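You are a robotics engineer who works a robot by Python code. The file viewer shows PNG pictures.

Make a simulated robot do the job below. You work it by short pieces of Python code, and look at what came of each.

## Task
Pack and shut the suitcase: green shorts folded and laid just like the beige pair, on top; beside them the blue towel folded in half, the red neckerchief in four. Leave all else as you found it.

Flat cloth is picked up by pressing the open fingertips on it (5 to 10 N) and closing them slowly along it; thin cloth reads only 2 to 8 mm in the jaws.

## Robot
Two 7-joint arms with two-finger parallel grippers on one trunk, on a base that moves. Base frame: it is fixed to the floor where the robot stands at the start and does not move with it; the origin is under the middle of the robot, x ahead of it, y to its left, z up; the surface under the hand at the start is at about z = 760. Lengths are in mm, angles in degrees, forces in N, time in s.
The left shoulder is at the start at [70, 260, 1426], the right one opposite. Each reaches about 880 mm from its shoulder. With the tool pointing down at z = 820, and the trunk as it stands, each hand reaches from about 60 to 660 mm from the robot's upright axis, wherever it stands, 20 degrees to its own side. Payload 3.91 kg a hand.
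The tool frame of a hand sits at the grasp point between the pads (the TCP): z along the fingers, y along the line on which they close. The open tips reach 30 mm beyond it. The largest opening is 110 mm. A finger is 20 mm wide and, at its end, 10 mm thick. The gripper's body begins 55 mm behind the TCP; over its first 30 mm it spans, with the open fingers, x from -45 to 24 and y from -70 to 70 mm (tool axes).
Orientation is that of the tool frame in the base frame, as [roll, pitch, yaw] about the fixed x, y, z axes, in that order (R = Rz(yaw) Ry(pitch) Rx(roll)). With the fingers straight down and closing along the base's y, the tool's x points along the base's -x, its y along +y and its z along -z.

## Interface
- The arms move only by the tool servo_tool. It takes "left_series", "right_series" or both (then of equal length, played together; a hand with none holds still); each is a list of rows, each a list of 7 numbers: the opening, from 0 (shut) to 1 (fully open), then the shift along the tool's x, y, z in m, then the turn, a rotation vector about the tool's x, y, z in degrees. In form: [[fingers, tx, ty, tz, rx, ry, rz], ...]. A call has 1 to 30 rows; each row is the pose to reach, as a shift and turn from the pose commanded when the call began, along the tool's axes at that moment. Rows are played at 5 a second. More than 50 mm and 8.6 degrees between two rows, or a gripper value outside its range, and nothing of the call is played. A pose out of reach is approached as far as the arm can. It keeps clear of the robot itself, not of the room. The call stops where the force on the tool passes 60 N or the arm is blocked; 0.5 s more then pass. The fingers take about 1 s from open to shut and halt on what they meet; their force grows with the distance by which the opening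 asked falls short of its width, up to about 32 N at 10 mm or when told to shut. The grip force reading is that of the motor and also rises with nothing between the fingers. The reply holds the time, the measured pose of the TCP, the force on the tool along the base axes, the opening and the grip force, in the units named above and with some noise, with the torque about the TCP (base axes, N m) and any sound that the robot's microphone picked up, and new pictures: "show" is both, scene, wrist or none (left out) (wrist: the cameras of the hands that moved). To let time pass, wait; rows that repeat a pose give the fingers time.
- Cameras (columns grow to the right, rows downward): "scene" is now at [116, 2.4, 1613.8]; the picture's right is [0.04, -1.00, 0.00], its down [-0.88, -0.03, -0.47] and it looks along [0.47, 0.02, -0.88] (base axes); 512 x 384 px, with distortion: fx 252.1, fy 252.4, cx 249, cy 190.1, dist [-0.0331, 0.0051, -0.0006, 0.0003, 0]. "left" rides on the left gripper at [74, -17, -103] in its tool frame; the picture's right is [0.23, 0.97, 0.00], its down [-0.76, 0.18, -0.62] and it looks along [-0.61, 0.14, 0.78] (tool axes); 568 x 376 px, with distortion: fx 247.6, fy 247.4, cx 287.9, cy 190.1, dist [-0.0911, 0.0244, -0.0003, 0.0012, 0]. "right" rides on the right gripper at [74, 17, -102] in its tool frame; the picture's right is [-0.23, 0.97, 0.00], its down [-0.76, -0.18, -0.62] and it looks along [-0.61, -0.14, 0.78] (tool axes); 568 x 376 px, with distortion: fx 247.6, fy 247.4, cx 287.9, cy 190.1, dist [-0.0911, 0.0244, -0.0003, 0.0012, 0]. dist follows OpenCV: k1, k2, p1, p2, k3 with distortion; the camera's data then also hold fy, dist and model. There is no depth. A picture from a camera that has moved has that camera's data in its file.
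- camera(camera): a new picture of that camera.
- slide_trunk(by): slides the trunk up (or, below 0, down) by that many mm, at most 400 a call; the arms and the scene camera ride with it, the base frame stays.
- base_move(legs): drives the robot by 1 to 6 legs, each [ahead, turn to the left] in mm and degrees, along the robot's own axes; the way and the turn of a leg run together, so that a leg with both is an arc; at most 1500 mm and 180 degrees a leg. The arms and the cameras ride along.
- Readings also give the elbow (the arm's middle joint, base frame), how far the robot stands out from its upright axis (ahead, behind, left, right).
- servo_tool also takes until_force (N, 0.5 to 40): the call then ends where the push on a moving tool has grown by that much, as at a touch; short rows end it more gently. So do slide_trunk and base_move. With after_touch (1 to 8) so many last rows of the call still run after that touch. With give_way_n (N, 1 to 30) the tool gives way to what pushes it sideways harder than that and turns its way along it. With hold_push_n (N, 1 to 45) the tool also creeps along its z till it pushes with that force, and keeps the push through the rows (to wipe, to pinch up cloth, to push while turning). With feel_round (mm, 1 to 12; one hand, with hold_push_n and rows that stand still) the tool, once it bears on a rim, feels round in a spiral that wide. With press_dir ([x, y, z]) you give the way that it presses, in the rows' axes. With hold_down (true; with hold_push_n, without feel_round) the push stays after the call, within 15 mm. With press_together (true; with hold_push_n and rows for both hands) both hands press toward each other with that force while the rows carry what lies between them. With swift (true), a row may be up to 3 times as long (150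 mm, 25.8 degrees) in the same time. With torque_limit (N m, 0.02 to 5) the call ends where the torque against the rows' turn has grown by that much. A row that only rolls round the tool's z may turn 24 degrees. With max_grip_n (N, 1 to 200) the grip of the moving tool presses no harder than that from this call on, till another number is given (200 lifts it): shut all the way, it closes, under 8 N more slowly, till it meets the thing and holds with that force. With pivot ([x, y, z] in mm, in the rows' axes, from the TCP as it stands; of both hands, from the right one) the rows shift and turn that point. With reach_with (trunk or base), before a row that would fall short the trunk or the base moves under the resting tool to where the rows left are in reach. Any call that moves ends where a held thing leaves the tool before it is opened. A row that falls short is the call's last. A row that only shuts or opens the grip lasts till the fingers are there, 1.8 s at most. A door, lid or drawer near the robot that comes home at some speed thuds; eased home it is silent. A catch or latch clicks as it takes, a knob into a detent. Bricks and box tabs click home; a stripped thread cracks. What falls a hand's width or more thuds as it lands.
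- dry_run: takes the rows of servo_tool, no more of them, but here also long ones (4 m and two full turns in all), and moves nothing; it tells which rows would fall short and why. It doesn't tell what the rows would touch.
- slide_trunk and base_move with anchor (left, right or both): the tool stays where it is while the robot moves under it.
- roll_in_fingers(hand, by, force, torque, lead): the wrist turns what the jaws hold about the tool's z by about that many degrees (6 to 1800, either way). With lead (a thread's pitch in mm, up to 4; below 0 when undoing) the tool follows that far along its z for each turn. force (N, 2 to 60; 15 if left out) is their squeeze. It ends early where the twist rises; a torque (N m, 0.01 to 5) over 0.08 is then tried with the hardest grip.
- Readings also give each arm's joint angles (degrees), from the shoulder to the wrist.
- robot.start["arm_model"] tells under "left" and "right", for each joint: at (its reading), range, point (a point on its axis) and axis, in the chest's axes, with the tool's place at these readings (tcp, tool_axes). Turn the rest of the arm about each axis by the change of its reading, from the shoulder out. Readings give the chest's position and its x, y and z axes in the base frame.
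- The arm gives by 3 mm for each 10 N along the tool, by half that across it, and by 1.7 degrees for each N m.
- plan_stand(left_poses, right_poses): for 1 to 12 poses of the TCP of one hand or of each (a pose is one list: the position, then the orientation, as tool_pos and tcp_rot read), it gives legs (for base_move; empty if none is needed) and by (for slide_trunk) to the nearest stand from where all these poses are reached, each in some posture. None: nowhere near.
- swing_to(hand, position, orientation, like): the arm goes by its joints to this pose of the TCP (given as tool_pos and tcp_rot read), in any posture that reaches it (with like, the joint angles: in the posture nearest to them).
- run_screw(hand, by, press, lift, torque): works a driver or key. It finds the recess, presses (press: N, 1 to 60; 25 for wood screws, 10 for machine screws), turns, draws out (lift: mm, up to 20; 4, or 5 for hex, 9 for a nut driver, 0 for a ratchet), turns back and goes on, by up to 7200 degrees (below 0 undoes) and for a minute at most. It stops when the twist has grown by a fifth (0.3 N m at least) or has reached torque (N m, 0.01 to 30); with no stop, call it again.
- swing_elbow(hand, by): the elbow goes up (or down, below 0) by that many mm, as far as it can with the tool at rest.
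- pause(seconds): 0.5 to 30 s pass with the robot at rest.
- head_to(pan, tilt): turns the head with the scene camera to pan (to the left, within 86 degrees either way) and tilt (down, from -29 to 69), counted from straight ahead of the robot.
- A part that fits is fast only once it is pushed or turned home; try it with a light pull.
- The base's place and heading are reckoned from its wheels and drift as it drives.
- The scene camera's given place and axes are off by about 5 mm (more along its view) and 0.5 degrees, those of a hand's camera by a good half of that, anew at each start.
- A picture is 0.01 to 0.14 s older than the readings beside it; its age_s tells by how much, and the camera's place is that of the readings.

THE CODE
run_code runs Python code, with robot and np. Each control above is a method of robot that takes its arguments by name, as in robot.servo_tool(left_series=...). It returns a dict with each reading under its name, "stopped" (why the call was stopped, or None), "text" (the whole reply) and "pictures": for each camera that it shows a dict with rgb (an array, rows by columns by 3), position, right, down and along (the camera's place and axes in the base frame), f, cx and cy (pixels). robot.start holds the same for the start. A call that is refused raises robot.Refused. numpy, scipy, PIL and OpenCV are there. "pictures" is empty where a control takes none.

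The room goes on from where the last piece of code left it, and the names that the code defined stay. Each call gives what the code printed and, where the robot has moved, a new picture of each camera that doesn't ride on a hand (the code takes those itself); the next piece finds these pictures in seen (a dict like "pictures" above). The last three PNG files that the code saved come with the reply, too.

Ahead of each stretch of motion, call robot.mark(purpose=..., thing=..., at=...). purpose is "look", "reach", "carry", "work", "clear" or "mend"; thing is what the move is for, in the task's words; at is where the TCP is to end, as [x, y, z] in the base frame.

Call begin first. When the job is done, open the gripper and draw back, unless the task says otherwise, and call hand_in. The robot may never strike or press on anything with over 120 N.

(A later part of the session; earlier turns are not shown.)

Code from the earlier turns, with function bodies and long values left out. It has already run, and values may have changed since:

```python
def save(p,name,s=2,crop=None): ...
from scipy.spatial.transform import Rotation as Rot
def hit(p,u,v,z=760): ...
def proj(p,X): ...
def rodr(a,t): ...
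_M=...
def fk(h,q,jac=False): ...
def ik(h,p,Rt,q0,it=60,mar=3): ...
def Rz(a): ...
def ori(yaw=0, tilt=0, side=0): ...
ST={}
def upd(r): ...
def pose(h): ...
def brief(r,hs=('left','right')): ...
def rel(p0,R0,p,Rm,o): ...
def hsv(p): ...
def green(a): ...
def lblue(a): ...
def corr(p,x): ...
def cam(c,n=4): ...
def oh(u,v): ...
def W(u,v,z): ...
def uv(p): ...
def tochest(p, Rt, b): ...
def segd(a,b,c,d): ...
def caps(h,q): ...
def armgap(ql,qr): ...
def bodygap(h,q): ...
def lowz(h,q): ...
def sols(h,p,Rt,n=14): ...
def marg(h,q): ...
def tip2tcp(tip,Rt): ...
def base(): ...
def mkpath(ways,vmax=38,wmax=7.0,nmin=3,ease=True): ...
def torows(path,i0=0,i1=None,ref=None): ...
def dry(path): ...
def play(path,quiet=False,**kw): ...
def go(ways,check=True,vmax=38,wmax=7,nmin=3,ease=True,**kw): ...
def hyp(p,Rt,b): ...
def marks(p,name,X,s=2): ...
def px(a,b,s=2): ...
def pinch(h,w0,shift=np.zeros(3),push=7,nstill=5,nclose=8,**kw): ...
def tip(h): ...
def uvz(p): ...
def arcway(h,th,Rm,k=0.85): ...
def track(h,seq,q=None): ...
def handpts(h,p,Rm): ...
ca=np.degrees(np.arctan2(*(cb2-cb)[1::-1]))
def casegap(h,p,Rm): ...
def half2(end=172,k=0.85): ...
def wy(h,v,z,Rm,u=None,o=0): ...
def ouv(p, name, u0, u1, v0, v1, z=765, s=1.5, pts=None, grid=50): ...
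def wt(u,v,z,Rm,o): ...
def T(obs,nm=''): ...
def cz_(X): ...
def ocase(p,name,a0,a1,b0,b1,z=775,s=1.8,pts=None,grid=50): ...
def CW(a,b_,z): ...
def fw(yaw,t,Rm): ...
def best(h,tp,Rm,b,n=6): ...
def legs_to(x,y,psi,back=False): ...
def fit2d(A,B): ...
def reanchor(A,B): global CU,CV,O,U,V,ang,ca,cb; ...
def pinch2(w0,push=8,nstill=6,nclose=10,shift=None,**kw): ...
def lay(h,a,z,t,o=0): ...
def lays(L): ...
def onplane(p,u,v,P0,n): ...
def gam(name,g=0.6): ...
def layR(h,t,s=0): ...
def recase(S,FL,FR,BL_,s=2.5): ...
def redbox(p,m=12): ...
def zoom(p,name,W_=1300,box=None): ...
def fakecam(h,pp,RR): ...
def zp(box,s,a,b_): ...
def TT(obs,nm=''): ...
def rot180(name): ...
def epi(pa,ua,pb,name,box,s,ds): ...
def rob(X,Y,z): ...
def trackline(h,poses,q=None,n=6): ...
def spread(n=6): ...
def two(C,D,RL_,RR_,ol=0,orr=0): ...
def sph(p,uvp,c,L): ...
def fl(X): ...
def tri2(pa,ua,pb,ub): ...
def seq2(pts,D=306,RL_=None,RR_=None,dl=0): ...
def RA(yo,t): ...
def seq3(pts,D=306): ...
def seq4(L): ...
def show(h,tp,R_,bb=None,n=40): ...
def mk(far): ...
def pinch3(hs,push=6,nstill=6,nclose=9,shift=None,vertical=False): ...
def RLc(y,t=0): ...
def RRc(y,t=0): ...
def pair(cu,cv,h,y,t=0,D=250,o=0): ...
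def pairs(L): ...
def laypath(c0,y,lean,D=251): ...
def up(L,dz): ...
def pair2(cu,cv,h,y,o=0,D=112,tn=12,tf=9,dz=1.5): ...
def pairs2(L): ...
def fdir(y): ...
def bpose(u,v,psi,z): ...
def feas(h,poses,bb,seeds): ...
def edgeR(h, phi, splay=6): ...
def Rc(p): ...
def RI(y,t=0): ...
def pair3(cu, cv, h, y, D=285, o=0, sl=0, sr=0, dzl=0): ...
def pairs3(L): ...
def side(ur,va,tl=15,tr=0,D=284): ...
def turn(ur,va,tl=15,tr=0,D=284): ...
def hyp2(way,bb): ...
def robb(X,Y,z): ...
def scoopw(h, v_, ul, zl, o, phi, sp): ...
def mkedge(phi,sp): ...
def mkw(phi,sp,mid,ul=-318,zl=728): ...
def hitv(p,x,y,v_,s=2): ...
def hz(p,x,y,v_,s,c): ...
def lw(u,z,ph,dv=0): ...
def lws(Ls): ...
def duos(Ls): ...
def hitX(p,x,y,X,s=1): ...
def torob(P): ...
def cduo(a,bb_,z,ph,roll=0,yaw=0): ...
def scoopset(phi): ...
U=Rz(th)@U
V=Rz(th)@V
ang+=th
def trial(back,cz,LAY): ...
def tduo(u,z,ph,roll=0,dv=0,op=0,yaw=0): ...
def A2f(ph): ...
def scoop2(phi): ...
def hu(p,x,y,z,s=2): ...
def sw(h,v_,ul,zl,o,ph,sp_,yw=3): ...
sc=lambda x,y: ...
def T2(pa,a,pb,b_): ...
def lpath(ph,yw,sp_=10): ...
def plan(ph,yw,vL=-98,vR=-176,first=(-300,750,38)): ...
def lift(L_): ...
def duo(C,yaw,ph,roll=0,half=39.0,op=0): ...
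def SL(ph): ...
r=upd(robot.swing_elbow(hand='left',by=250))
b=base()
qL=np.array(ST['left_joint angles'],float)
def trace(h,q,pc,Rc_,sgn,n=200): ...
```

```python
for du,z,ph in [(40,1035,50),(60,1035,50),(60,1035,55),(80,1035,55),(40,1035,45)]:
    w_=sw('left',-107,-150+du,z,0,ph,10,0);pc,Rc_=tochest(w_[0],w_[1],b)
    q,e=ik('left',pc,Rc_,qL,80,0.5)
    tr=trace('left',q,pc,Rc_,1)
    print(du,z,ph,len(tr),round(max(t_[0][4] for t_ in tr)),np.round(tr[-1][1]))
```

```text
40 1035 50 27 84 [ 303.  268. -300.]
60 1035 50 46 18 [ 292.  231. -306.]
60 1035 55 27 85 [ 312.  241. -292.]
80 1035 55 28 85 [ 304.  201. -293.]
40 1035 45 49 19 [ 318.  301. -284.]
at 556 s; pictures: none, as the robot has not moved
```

```python
for du,z,ph in [(60,1035,50),(100,1055,50),(100,1035,50),(80,1035,45),(100,1035,45),(120,1035,50),(100,1035,40),(120,1035,55)]:
    w_=sw('left',-107,-150+du,z,0,ph,10,0);pc,Rc_=tochest(w_[0],w_[1],b)
    q,e=ik('left',pc,Rc_,qL,80,0.5)
    for sg in (1,-1):
        tr=trace('left',q,pc,Rc_,sg)
        print(du,z,ph,sg,np.round(q),len(tr),round(max(t_[0][4] for t_ in tr)),np.round(tr[-1][0]),np.round(tr[-1][1]))
```

```text
60 1035 50 1 [ 25.   2. -37. 106.  20. -87. -73.] 46 18 [ 31.  -3. -15. 100. -85. -87.  12.] [ 292.  231. -306.]
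60 1035 50 -1 [ 25.   2. -37. 106.  20. -87. -73.] 29 86 [  32.   -3.  -47.  100.   86.  -87. -127.] [ 285.  217. -310.]
100 1055 50 1 [ 28.  -3. -30. 100.  20. -87. -79.] 112 18 [ 110.   -3. -148.  100.  -26.  -29.   96.] [433. 225. 106.]
100 1055 50 -1 [ 28.  -3. -30. 100.  20. -87. -79.] 38 84 [  32.  -23.  -17.   92.   83.  -73. -157.] [ 277.  103. -277.]
100 1035 50 1 [ 27.  -3. -29.  98.  20. -83. -80.] 104 18 [ 107.   -2. -148.   98.  -26.  -30.   95.] [438. 228.  86.]
100 1035 50 -1 [ 27.  -3. -29.  98.  20. -83. -80.] 32 72 [  28.  -24.  -14.   92.   72.  -71. -149.] [ 257.   98. -288.]
80 1035 45 1 [ 25.   3. -38. 104.  21. -80. -72.] 96 19 [ 107.   -4. -148.  103.  -29.  -41.   99.] [438. 217.  82.]
80 1035 45 -1 [ 25.   3. -38. 104.  21. -80. -72.] 32 64 [  21.  -23.  -18.  100.   64.  -68. -143.] [ 219.  102. -311.]
100 1035 45 1 [ 25.  -0. -33. 100.  20. -78. -77.] 93 18 [ 105.   -2. -147.   99.  -28.  -38.   95.] [440. 228.  75.]
100 1035 45 -1 [ 25.  -0. -33. 100.  20. -78. -77.] 27 57 [  23.  -23.  -15.   96.   57.  -68. -138.] [ 230.  104. -306.]
120 1035 50 1 [ 28.  -6. -26.  94.  19. -81. -83.] 100 17 [ 106.   -1. -147.   94.  -25.  -28.   91.] [440. 235.  78.]
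120 1035 50 -1 [ 28.  -6. -26.  94.  19. -81. -83.] 27 64 [  30.  -24.  -12.   89.   64.  -71. -142.] [ 266.  100. -283.]
100 1035 40 1 [ 25.   4. -39. 101.  21. -73. -72.] 84 20 [ 104.   -4. -148.  101.  -29.  -46.   96.] [441. 220.  66.]
100 1035 40 -1 [ 25.   4. -39. 101.  21. -73. -72.] 25 45 [  18.  -23.  -14.   99.   45.  -63. -130.] [ 205.  105. -319.]
120 1035 55 1 [ 30.  -8. -23.  91.  20. -86. -85.] 109 18 [ 107.   -1. -147.   91.  -24.  -20.   91.] [439. 236.  84.]
120 1035 55 -1 [ 30.  -8. -23.  91.  20. -86. -85.] 31 75 [  35.  -24.  -12.   83.   75.  -75. -150.] [ 292.  103. -264.]
at 556 s; pictures: none, as the robot has not moved
```

```python
r=go(lift([(-48,1040,46,52)]),vmax=20,wmax=5)
r=upd(robot.swing_elbow(hand='left',by=220));brief(r)
print(uvz(tip('left')),uvz(tip('right')))
```

```text
t 557.8 stopped None base [-112.0, -313.3, 1.4] chest z 1382.4
  left [510.2, -230.3, 1061.2] [135.7, 7.1, 86.8] F [1.2, 0.3, 0.2] open 3.6 10.4 q [26.1, -0.8, -32.5, 100.0, 18.6, -80.4, -76.2] elb [142.0, -69.0, 1055.0]
  right [521.3, -320.6, 1063.2] [-141.2, 12.4, -75.9] F [0.7, 0.5, 0.4] open 3.1 32.2 q [75.5, 17.1, -89.2, 90.1, -50.3, -38.9, 47.4] elb [326.0, -644.0, 1290.0]
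  # left joints allow a turn about the tool's z of: [260.0, -60.0]
  # right joints allow a turn about the tool's z of: [220.0, -250.0]
  rows 6 err {'left': [-0.4, -0.8, -0.1], 'right': [0.1, -0.1, 0.5]}
t 560.4 stopped None base [-112.0, -313.3, 1.4] chest z 1382.0
  left [510.6, -230.7, 1060.8] [135.7, 7.1, 86.8] F [0.9, 0.1, 0.3] open 3.6 10.5 q [60.5, 18.9, -68.6, 95.9, -62.2, -61.6, 42.3] elb [274.0, 52.0, 1211.0]
  right [521.4, -320.9, 1062.8] [-141.2, 12.5, -75.9] F [0.6, 0.5, 0.5] open 3.1 31.7 q [75.5, 17.1, -89.2, 90.2, -50.4, -38.8, 47.4] elb [325.0, -644.0, 1290.0]
  # left hand out of reach, approached as far as the arm can: row 1
[ -49.6 -108.2 1039.5] [ -48.  -185.4 1040. ]
at 560 s; pictures: scene
```

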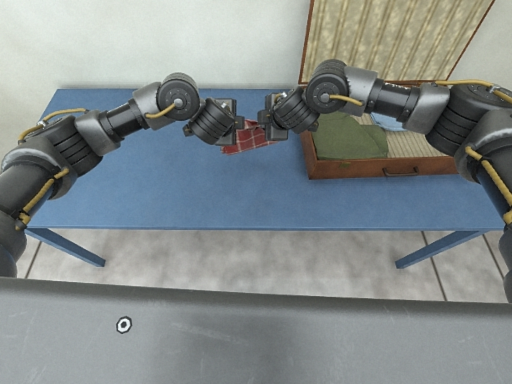

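```python
b=base()
def SL(ph): return [cduo(120,452,1030,65),cduo(35,452,930,ph),cduo(70,452,880,ph),cduo(115,452,830,ph),cduo(160,452,785,ph),cduo(215,452,785,ph)]
for a0,cz in [(-425,1382),(-425,1300),(-400,1340),(-400,1300)]:
  for ph in (88,):
    P0=CW(a0,425,0);bb=(P0[0],P0[1],ca,cz)
    w=duos(SL(ph));w={h:[hyp2(q,bb) for q in w[h]] for h in w}
    p=mkpath(w,25);print(a0,cz,ph,len(p['left']),dry(p)[:140])
P0=CW(-410,425,0);lg=legs_to(P0[0],P0[1],ca);print(lg)
robot.mark(purpose='carry',thing='red neckerchief',at=[float(x) for x in CW(215,435,1062)])
r=upd(robot.base_move(legs=[[float(x) for x in l] for l in lg]));b=base();brief(r)
S=cam('scene',6);save(S,'s.png',2.5)
print([np.round(np.array(proj(S,CW(a,bb_,874)))*2.5) for a,bb_ in((0,0),(0,652),(396,0),(396,652))])
```

```text
-425 1382 88 24 left hand would fall short: row 22, 23, 24 (row 22: joint 3 at its end (1 is at the shoulder); short by 12.0 mm and 0.0 degrees; the last po
-425 1300 88 25 every row is in reach
-400 1340 88 25 every row is in reach
-400 1300 88 26 every row is in reach
[[0, -66.57867387524924], [725.0235930497585, 0], [0, 72.52744103812333]]
t 571.3 stopped None base [202.4, -987.2, 5.7] chest z 1382.1
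  left [818.6, -856.7, 1061.2] [135.8, 7.2, 91.0] F [1.2, 0.0, 0.7] open 3.6 10.1 q [60.4, 18.9, -68.2, 95.8, -62.3, -61.5, 41.9] elb [562.0, -593.0, 1211.0]
  right [835.4, -946.2, 1062.8] [-141.2, 12.5, -71.7] F [0.9, 0.8, 1.0] open 3.1 32.4 q [75.3, 17.1, -89.0, 90.2, -50.4, -39.0, 47.4] elb [664.0, -1284.0, 1289.0]
[array([[251., 554.]]), array([[798., 566.]]), array([[332., 309.]]), array([[766., 317.]])]
at 571 s; pictures: scene, s.png
```

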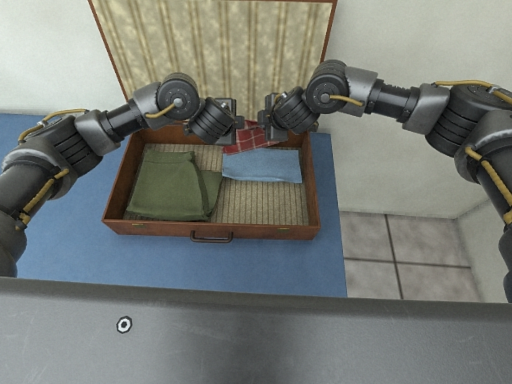

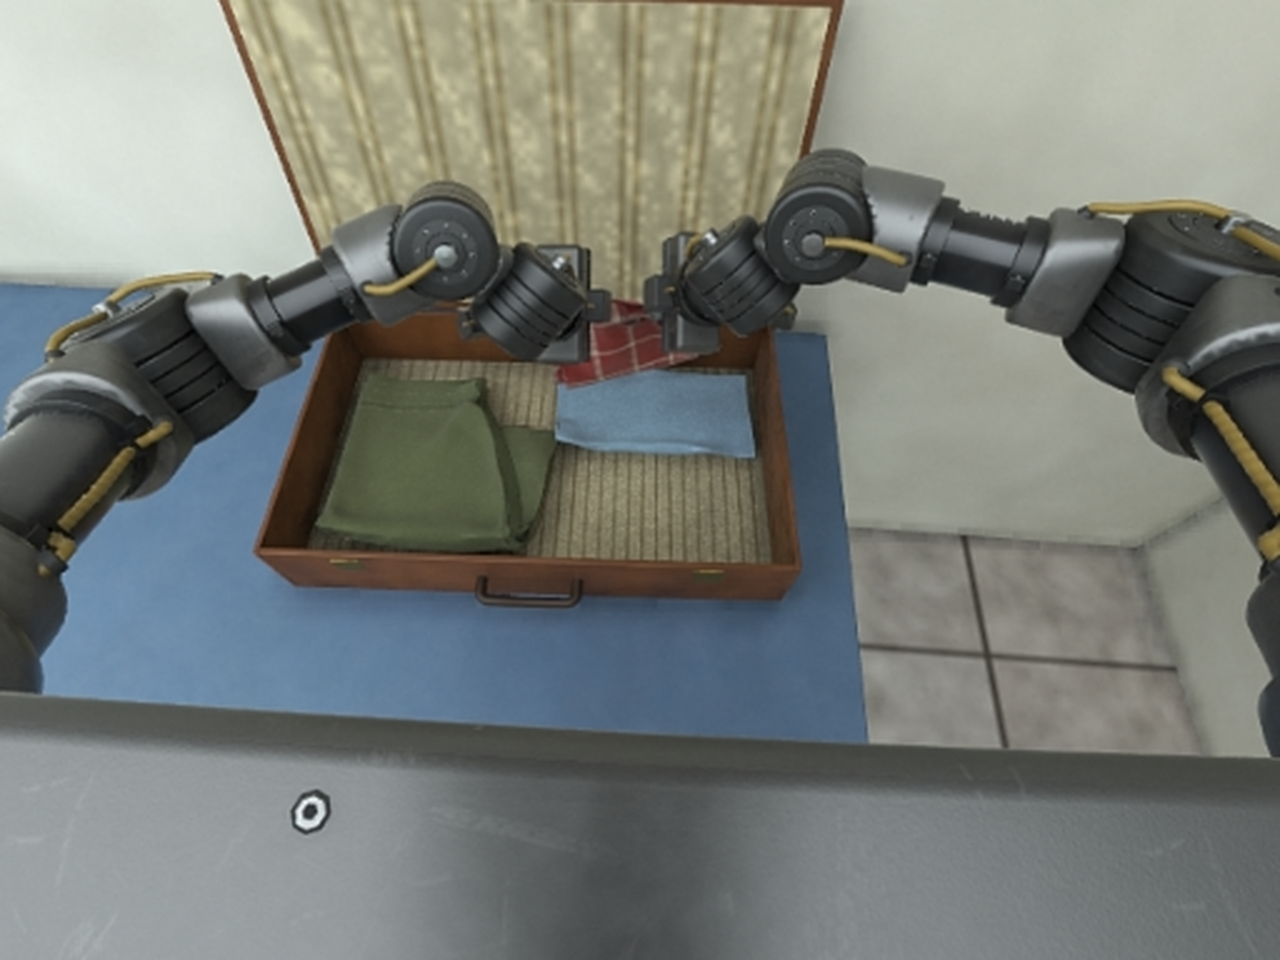

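```python
B=[hit(S,*px(*q,2.5),874) for q in((254,549),(802,568))];print(np.linalg.norm(B[1]-B[0]))
reanchor([CW(0,0,0),CW(0,652,0)],B)
print(ca,cz_([b[0],b[1],0]),cz_(tip('left')),cz_(tip('right')))
robot.mark(purpose='carry',thing='red neckerchief',at=[float(x) for x in CW(35,452,955)])
r=upd(robot.slide_trunk(by=-62));b=base()
w1=[cduo(120,450,965,72),cduo(45,452,928,86)]
print(dry(mkpath(duos(w1+SL(88)[2:]),25))[:200])
r=go(duos(w1),vmax=20,wmax=5)
robot.pause(seconds=0.5)
L=cam('left');save(L,'l.png',2);Rr=cam('right');save(Rr,'r.png',2);S=cam('scene',8);save(S,'s.png',7,crop=(190,120,340,250))
print(cz_(tip('left')),cz_(tip('right')))
```

```text
654.2404168599011
fit -0.74 [[-0.1, 1.1], [0.1, -1.1]]
6.604883740086295 [-403.3  444.9    0. ] [ 244.4  390.9 1039.9] [ 247.6  468.2 1040. ]
every row is in reach
t 575.6 stopped None base [202.4, -987.2, 5.7] chest z 1320.0
  left [641.2, -899.3, 957.3] [175.9, 10.1, 96.1] F [0.3, -0.1, 0.3] open 3.6 11.0 q [82.2, 13.5, -100.8, 108.2, -70.3, -16.0, 92.9] elb [611.0, -625.0, 1263.0]
  right [651.8, -990.1, 956.5] [-175.5, 15.9, -82.3] F [0.4, 0.5, 0.5] open 3.1 32.1 q [76.7, 19.1, -94.2, 109.7, -69.3, -18.2, 84.4] elb [664.0, -1297.0, 1234.0]
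  # left joints allow a turn about the tool's z of: [280.0, -80.0]
  # right joints allow a turn about the tool's z of: [90.0, -260.0]
  rows 12 err {'left': [-0.2, -0.3, -0.2], 'right': [-0.2, -0.2, -0.3]}
[ 44.8 413.3 927.8] [ 45.  491.2 927.7]
at 576 s; pictures: scene, l.png, r.png, s.png
```

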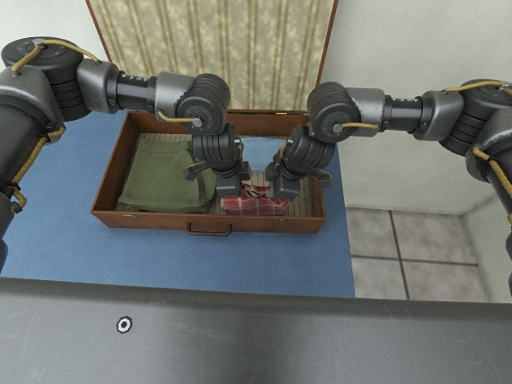

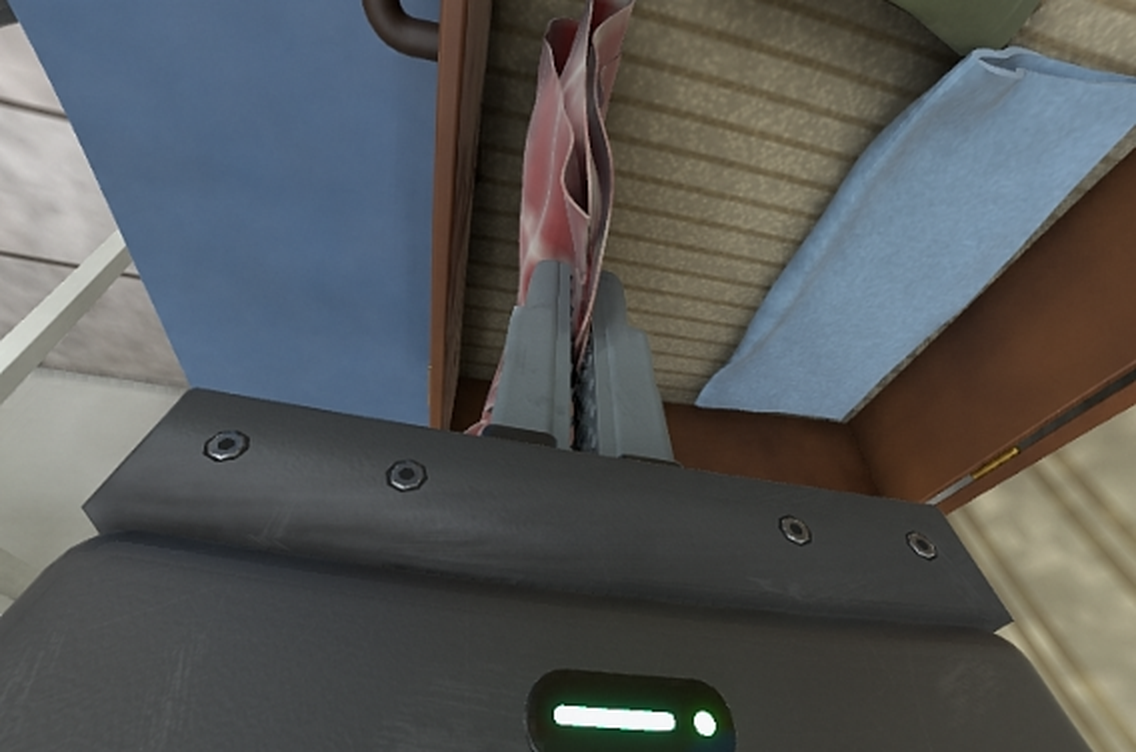

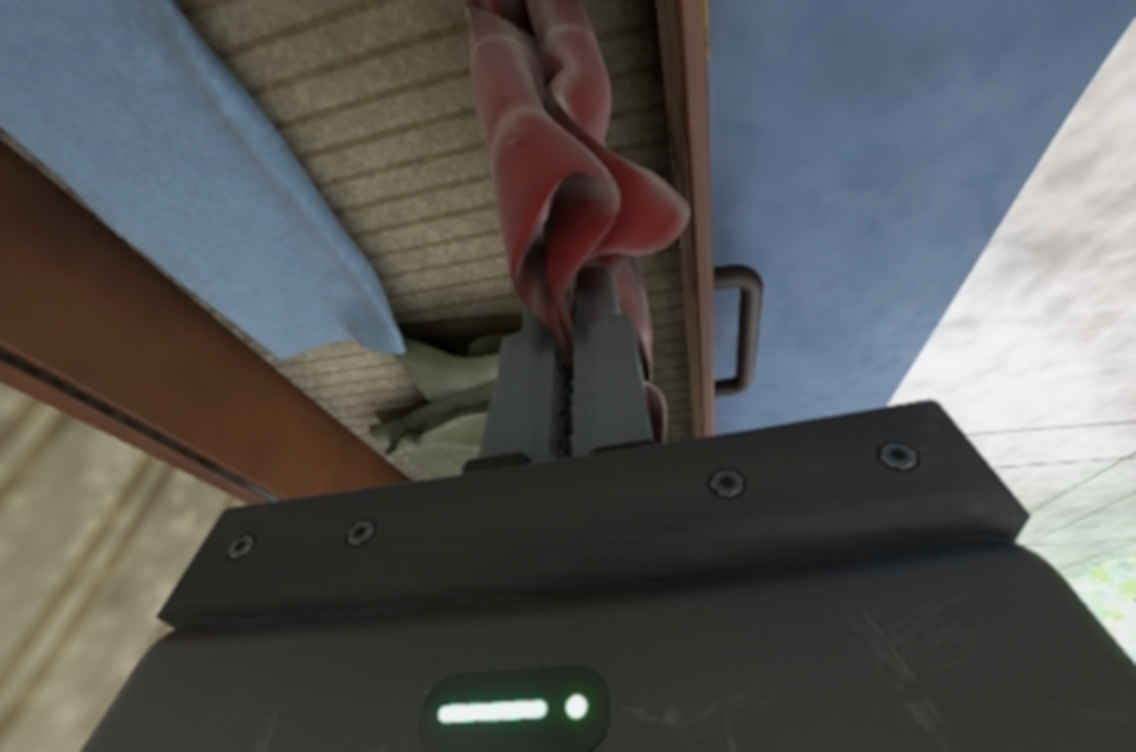

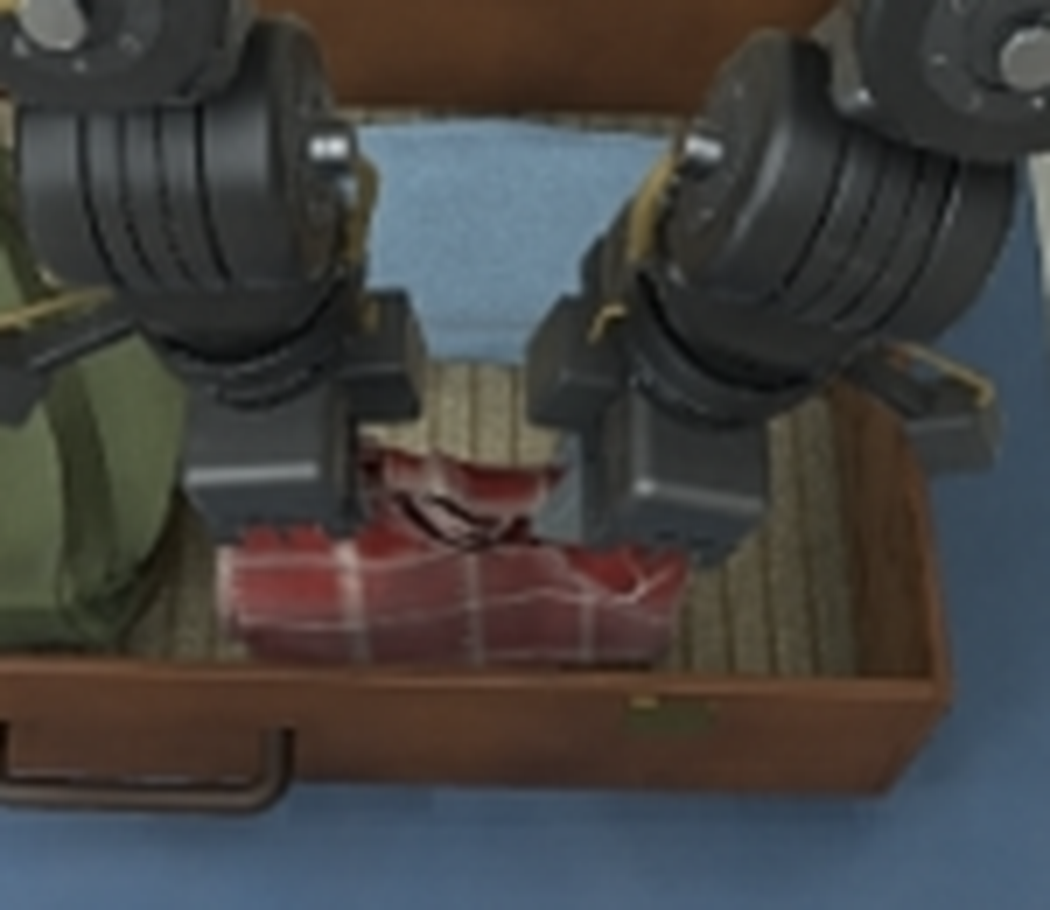

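```python
robot.mark(purpose='carry',thing='red neckerchief',at=[float(x) for x in CW(155,452,818)])
r=go(duos([cduo(24,452,918,88),cduo(26,452,906,88),cduo(44,452,893,88),cduo(72,452,870,88),cduo(104,452,841,89),cduo(130,452,815,90)]),vmax=11)
L=cam('left');save(L,'l.png',2);Rr=cam('right');save(Rr,'r.png',2);S=cam('scene',8);save(S,'s.png',7,crop=(190,120,340,250))
print(cz_(tip('left')),cz_(tip('right')))
```

```text
t 580.4 stopped None base [202.4, -987.2, 5.7] chest z 1320.0
  left [727.9, -888.5, 844.2] [179.7, 9.9, 96.2] F [-0.3, 0.2, 0.1] open 3.6 10.2 q [72.5, 7.7, -105.2, 71.0, -58.8, -6.6, 62.7] elb [603.0, -664.0, 1199.0]
  right [737.8, -979.6, 842.9] [179.9, 16.0, -83.2] F [0.5, 0.2, 0.4] open 3.1 31.8 q [68.4, 11.8, -97.9, 71.5, -58.0, -7.0, 54.6] elb [651.0, -1251.0, 1178.0]
  # left joints allow a turn about the tool's z of: [260.0, -130.0]
  # right joints allow a turn about the tool's z of: [140.0, -250.0]
  rows 19 err {'left': [0.0, 0.5, -0.3], 'right': [-0.6, 0.3, -0.9]}
[130.2 412.4 814.6] [129.4 490.6 814.1]
at 580 s; pictures: scene, l.png, r.png, s.png
```

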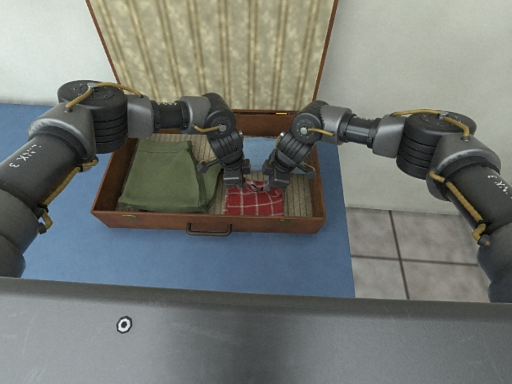

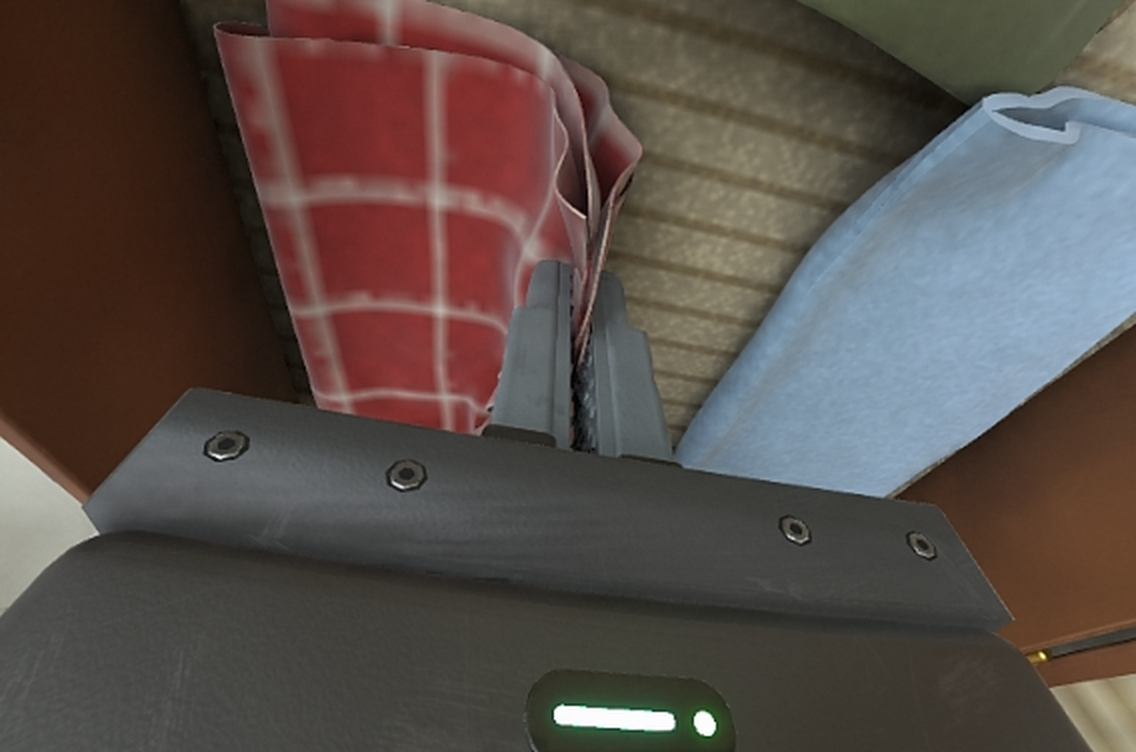

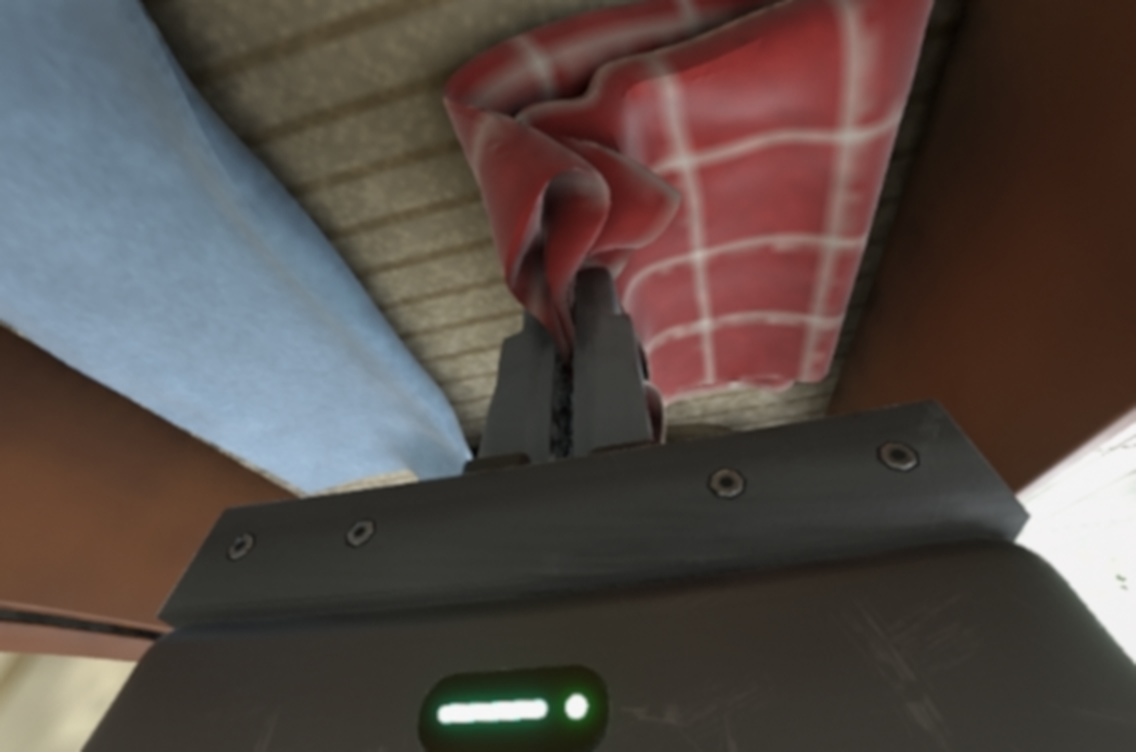

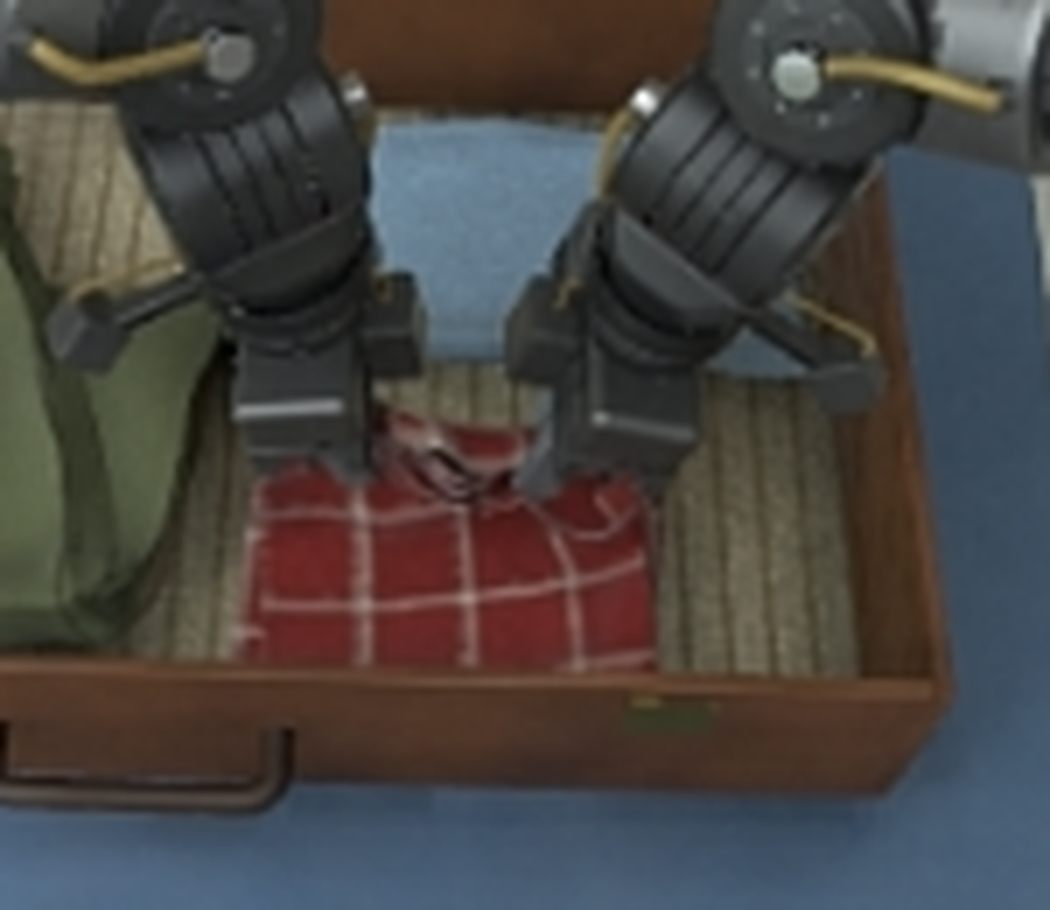

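```python
hc=lambda p,x,y,z,s=2: np.round(cz_(hit(p,*px(x,y,s),z)),1).tolist()
print([hc(L,*q,775) for q in [(215,25),(262,205),(318,408),(432,55),(437,195),(270,5)]])
print([hc(Rr,*q,775) for q in [(933,3),(868,240),(828,378),(850,10)]])
print('towel',[hc(L,*q,775) for q in [(985,100),(800,260),(680,450)]],[hc(Rr,*q,775) for q in [(200,85),(350,270),(470,460)]])
print('floor/wall',[hc(L,*q,768) for q in [(185,20),(290,390)]])
for ph in (90,97,104):
    print(ph,dry(mkpath(duos([cduo(150,452,797,ph),cduo(160,452,789,ph),cduo(215,452,792,ph),cduo(220,452,860,90)]),12))[:150])
```

```text
[[16.6, 370.1, 775.0], [17.1, 426.6, 775.0], [17.4, 547.2, 775.0], [77.8, 366.2, 775.0], [80.3, 409.8, 775.0], [33.5, 362.2, 775.0]]
[[22.3, 537.3, 775.0], [20.8, 457.0, 775.0], [19.0, 362.5, 775.0], [44.2, 540.2, 775.0]]
towel [[237.4, 339.5, 775.0], [213.4, 404.6, 775.0], [215.8, 534.3, 775.0]] [[217.8, 565.4, 775.0], [215.2, 494.6, 775.0], [231.9, 336.4, 775.0]]
floor/wall [[3.7, 372.8, 768.0], [0.2, 544.8, 768.0]]
90 every row is in reach
97 every row is in reach
104 left hand would fall short: row 7, 8, 9, 10, 11, 12, 13 (row 7: joint 3 at its end (1 is at the shoulder); short by 5.0 mm and 0.0 degrees; another po
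at 580 s; pictures: scene
```

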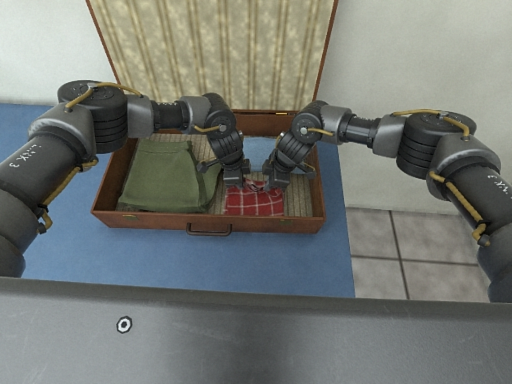

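```python
def cn(a,z,o,ph,bc=452):
    a_=np.radians(ph);return (CW(a+o/2*np.sin(a_),bc,z+o/2*np.cos(a_)),ca,ph,0,39.0,o)
r=go(duos([cn(144,800,0,94),cn(154,788,0,97)]),vmax=8,wmax=3)
robot.mark(purpose='clear',thing='red neckerchief',at=[float(x) for x in CW(205,452,830)])
r=go(duos([cn(154,790,22,95),cn(158,794,45,91),cn(180,795,50,88)]),vmax=7,wmax=3)
L=cam('left');save(L,'l.png',2);Rr=cam('right');save(Rr,'r.png',2);S=cam('scene',8);save(S,'s.png',7,crop=(190,120,340,250))
print(cz_(tip('left')),cz_(tip('right')))
```

```text
t 582.1 stopped None base [202.4, -987.2, 5.7] chest z 1320.0
  left [755.8, -885.9, 817.3] [-172.7, 9.7, 97.9] F [-0.1, -0.2, 0.2] open 3.6 10.0 q [70.6, -1.8, -109.3, 44.2, -60.3, 11.0, 50.9] elb [602.0, -726.0, 1185.0]
  right [765.9, -976.3, 817.2] [172.5, 15.9, -85.4] F [0.2, 0.8, 1.9] open 3.1 32.0 q [68.1, 2.2, -101.6, 45.5, -60.1, 9.3, 44.2] elb [645.0, -1188.0, 1173.0]
  # left joints allow a turn about the tool's z of: [250.0, -210.0]
  # right joints allow a turn about the tool's z of: [210.0, -250.0]
  rows 6 err {'left': [0.5, -0.1, -0.0], 'right': [0.2, 0.4, 0.6]}
t 584.5 stopped None base [202.4, -987.2, 5.7] chest z 1320.0
  left [800.7, -880.8, 825.2] [178.2, 10.0, 96.6] F [0.1, 0.2, 0.2] open 50.0 0.1 q [71.5, -1.9, -109.5, 42.3, -55.1, 6.0, 49.1] elb [604.0, -725.9, 1191.0]
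  right [811.9, -971.7, 824.1] [-178.0, 15.8, -82.7] F [0.2, 0.3, 0.8] open 51.2 0.0 q [69.1, 1.5, -102.1, 42.6, -54.3, 5.5, 41.0] elb [647.0, -1183.0, 1178.9]
  # left joints allow a turn about the tool's z of: [250.0, -230.0]
  # right joints allow a turn about the tool's z of: [230.0, -250.0]
  rows 9 err {'left': [-0.6, -0.3, -0.2], 'right': [0.0, -0.3, -0.6]}
[204.2 413.2 795.7] [204.9 491.4 795.3]
at 585 s; pictures: scene, l.png, r.png, s.png
```

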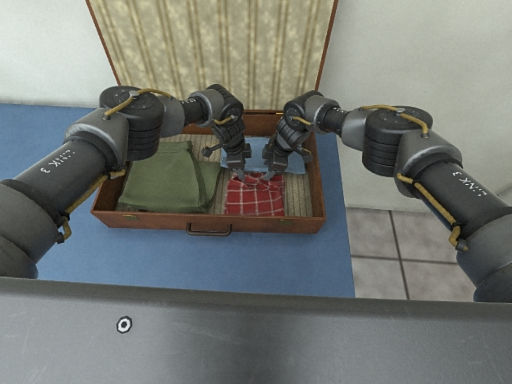

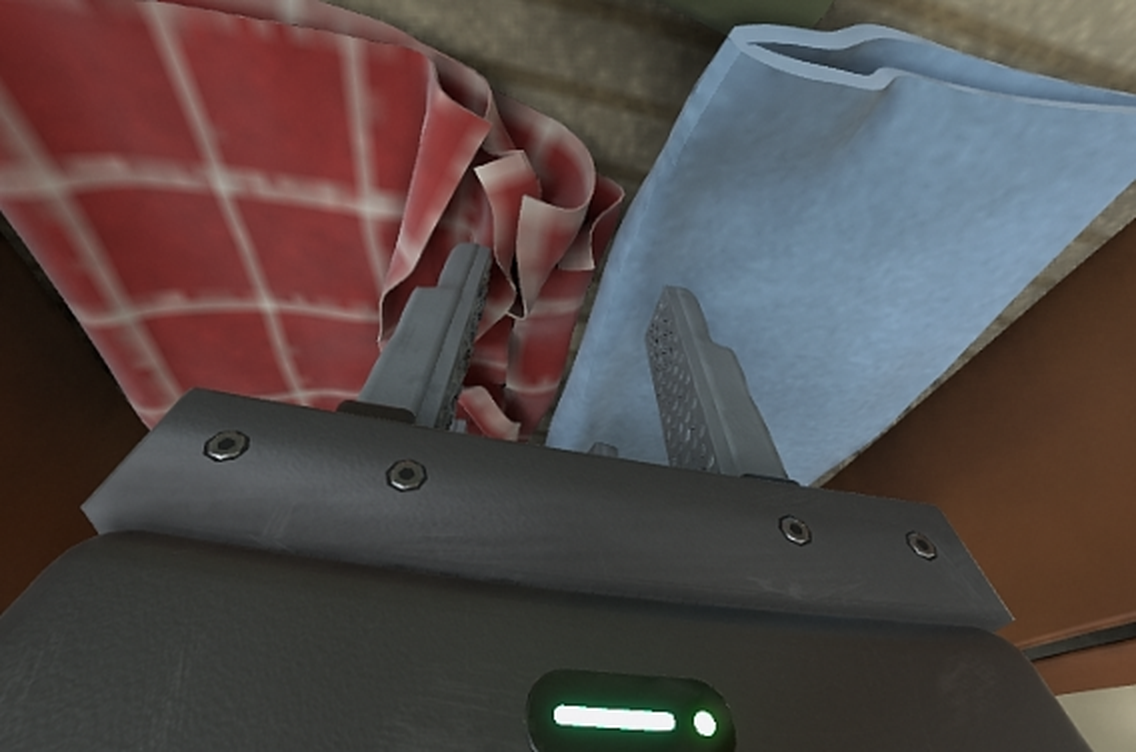

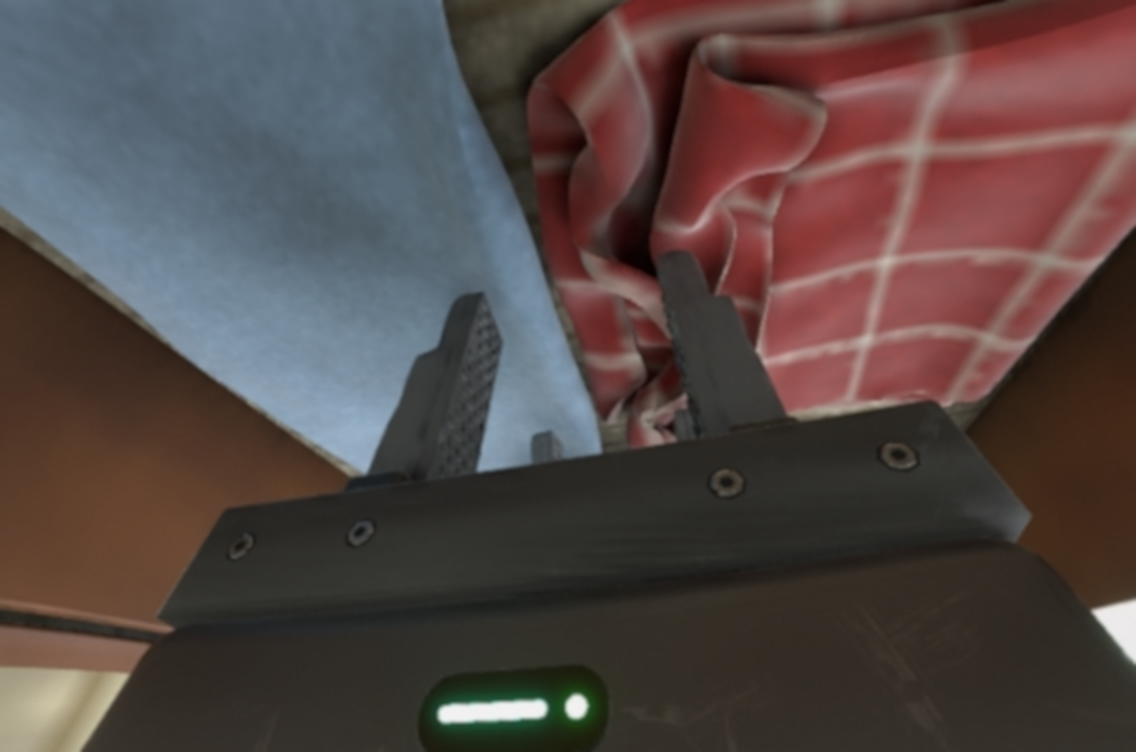

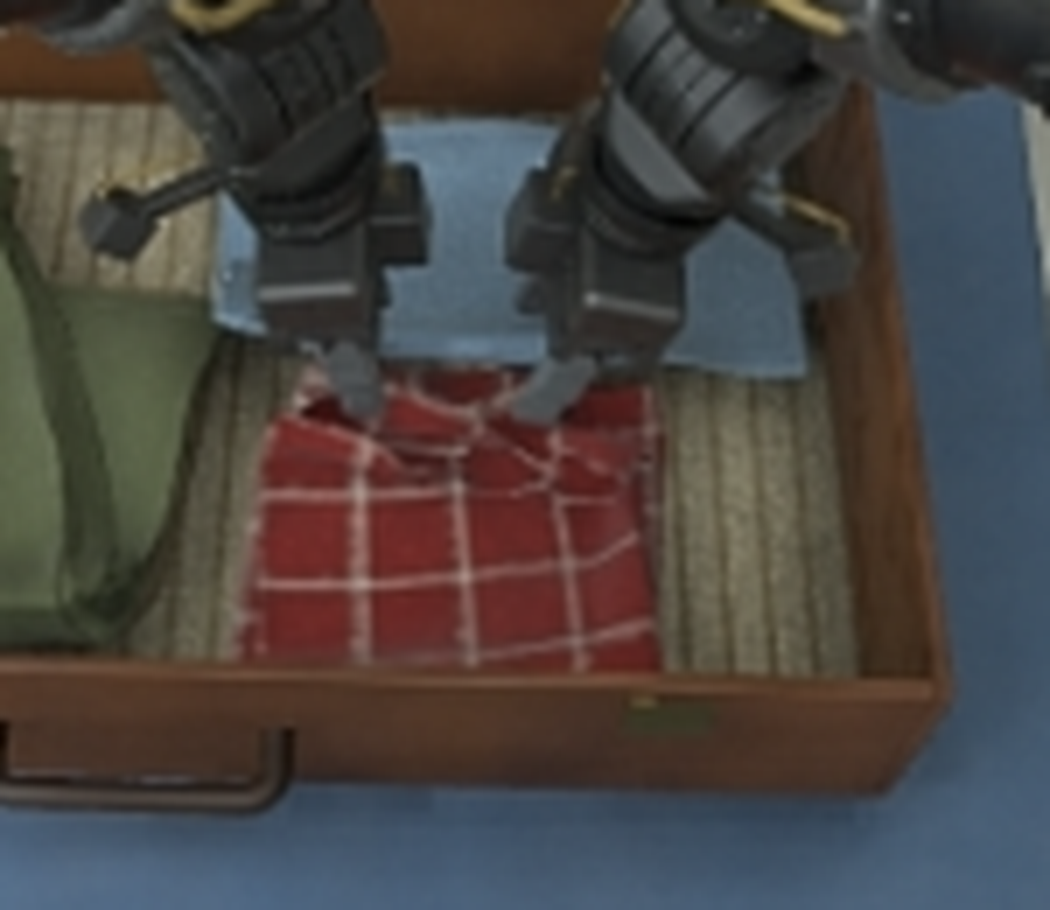

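```python
robot.mark(purpose='clear',thing='red neckerchief',at=[float(x) for x in CW(200,452,880)])
r=go(duos([cn(192,800,45,88),cn(185,850,30,85)]),vmax=12,wmax=3)
L=cam('left',6);save(L,'l.png',2);Rr=cam('right',6);save(Rr,'r.png',2);S=cam('scene',10);ocase(S,'o.png',0,300,310,620,z=780,s=3.2,grid=50)
print(cz_(tip('left')),cz_(tip('right')))
```

```text
t 586.3 stopped None base [202.4, -987.2, 5.7] chest z 1319.7
  left [794.9, -880.3, 881.7] [174.8, 10.1, 95.6] F [0.3, -0.1, 0.0] open 30.9 0.0 q [77.8, 5.0, -107.0, 61.8, -57.1, -1.5, 58.1] elb [614.0, -680.0, 1231.0]
  right [805.0, -972.7, 880.8] [-174.6, 16.2, -82.3] F [0.6, 0.5, 0.7] open 31.3 0.0 q [73.9, 9.1, -99.1, 62.7, -56.3, -2.8, 50.6] elb [663.0, -1232.0, 1210.0]
  # left joints allow a turn about the tool's z of: [250.0, -200.0]
  # right joints allow a turn about the tool's z of: [200.0, -250.0]
  rows 7 err {'left': [0.1, 1.0, 1.0], 'right': [-0.4, -0.6, 0.8]}
[200.2 412.1 852.3] [199.7 491.4 852.1]
at 586 s; pictures: scene, l.png, r.png, o.png
```

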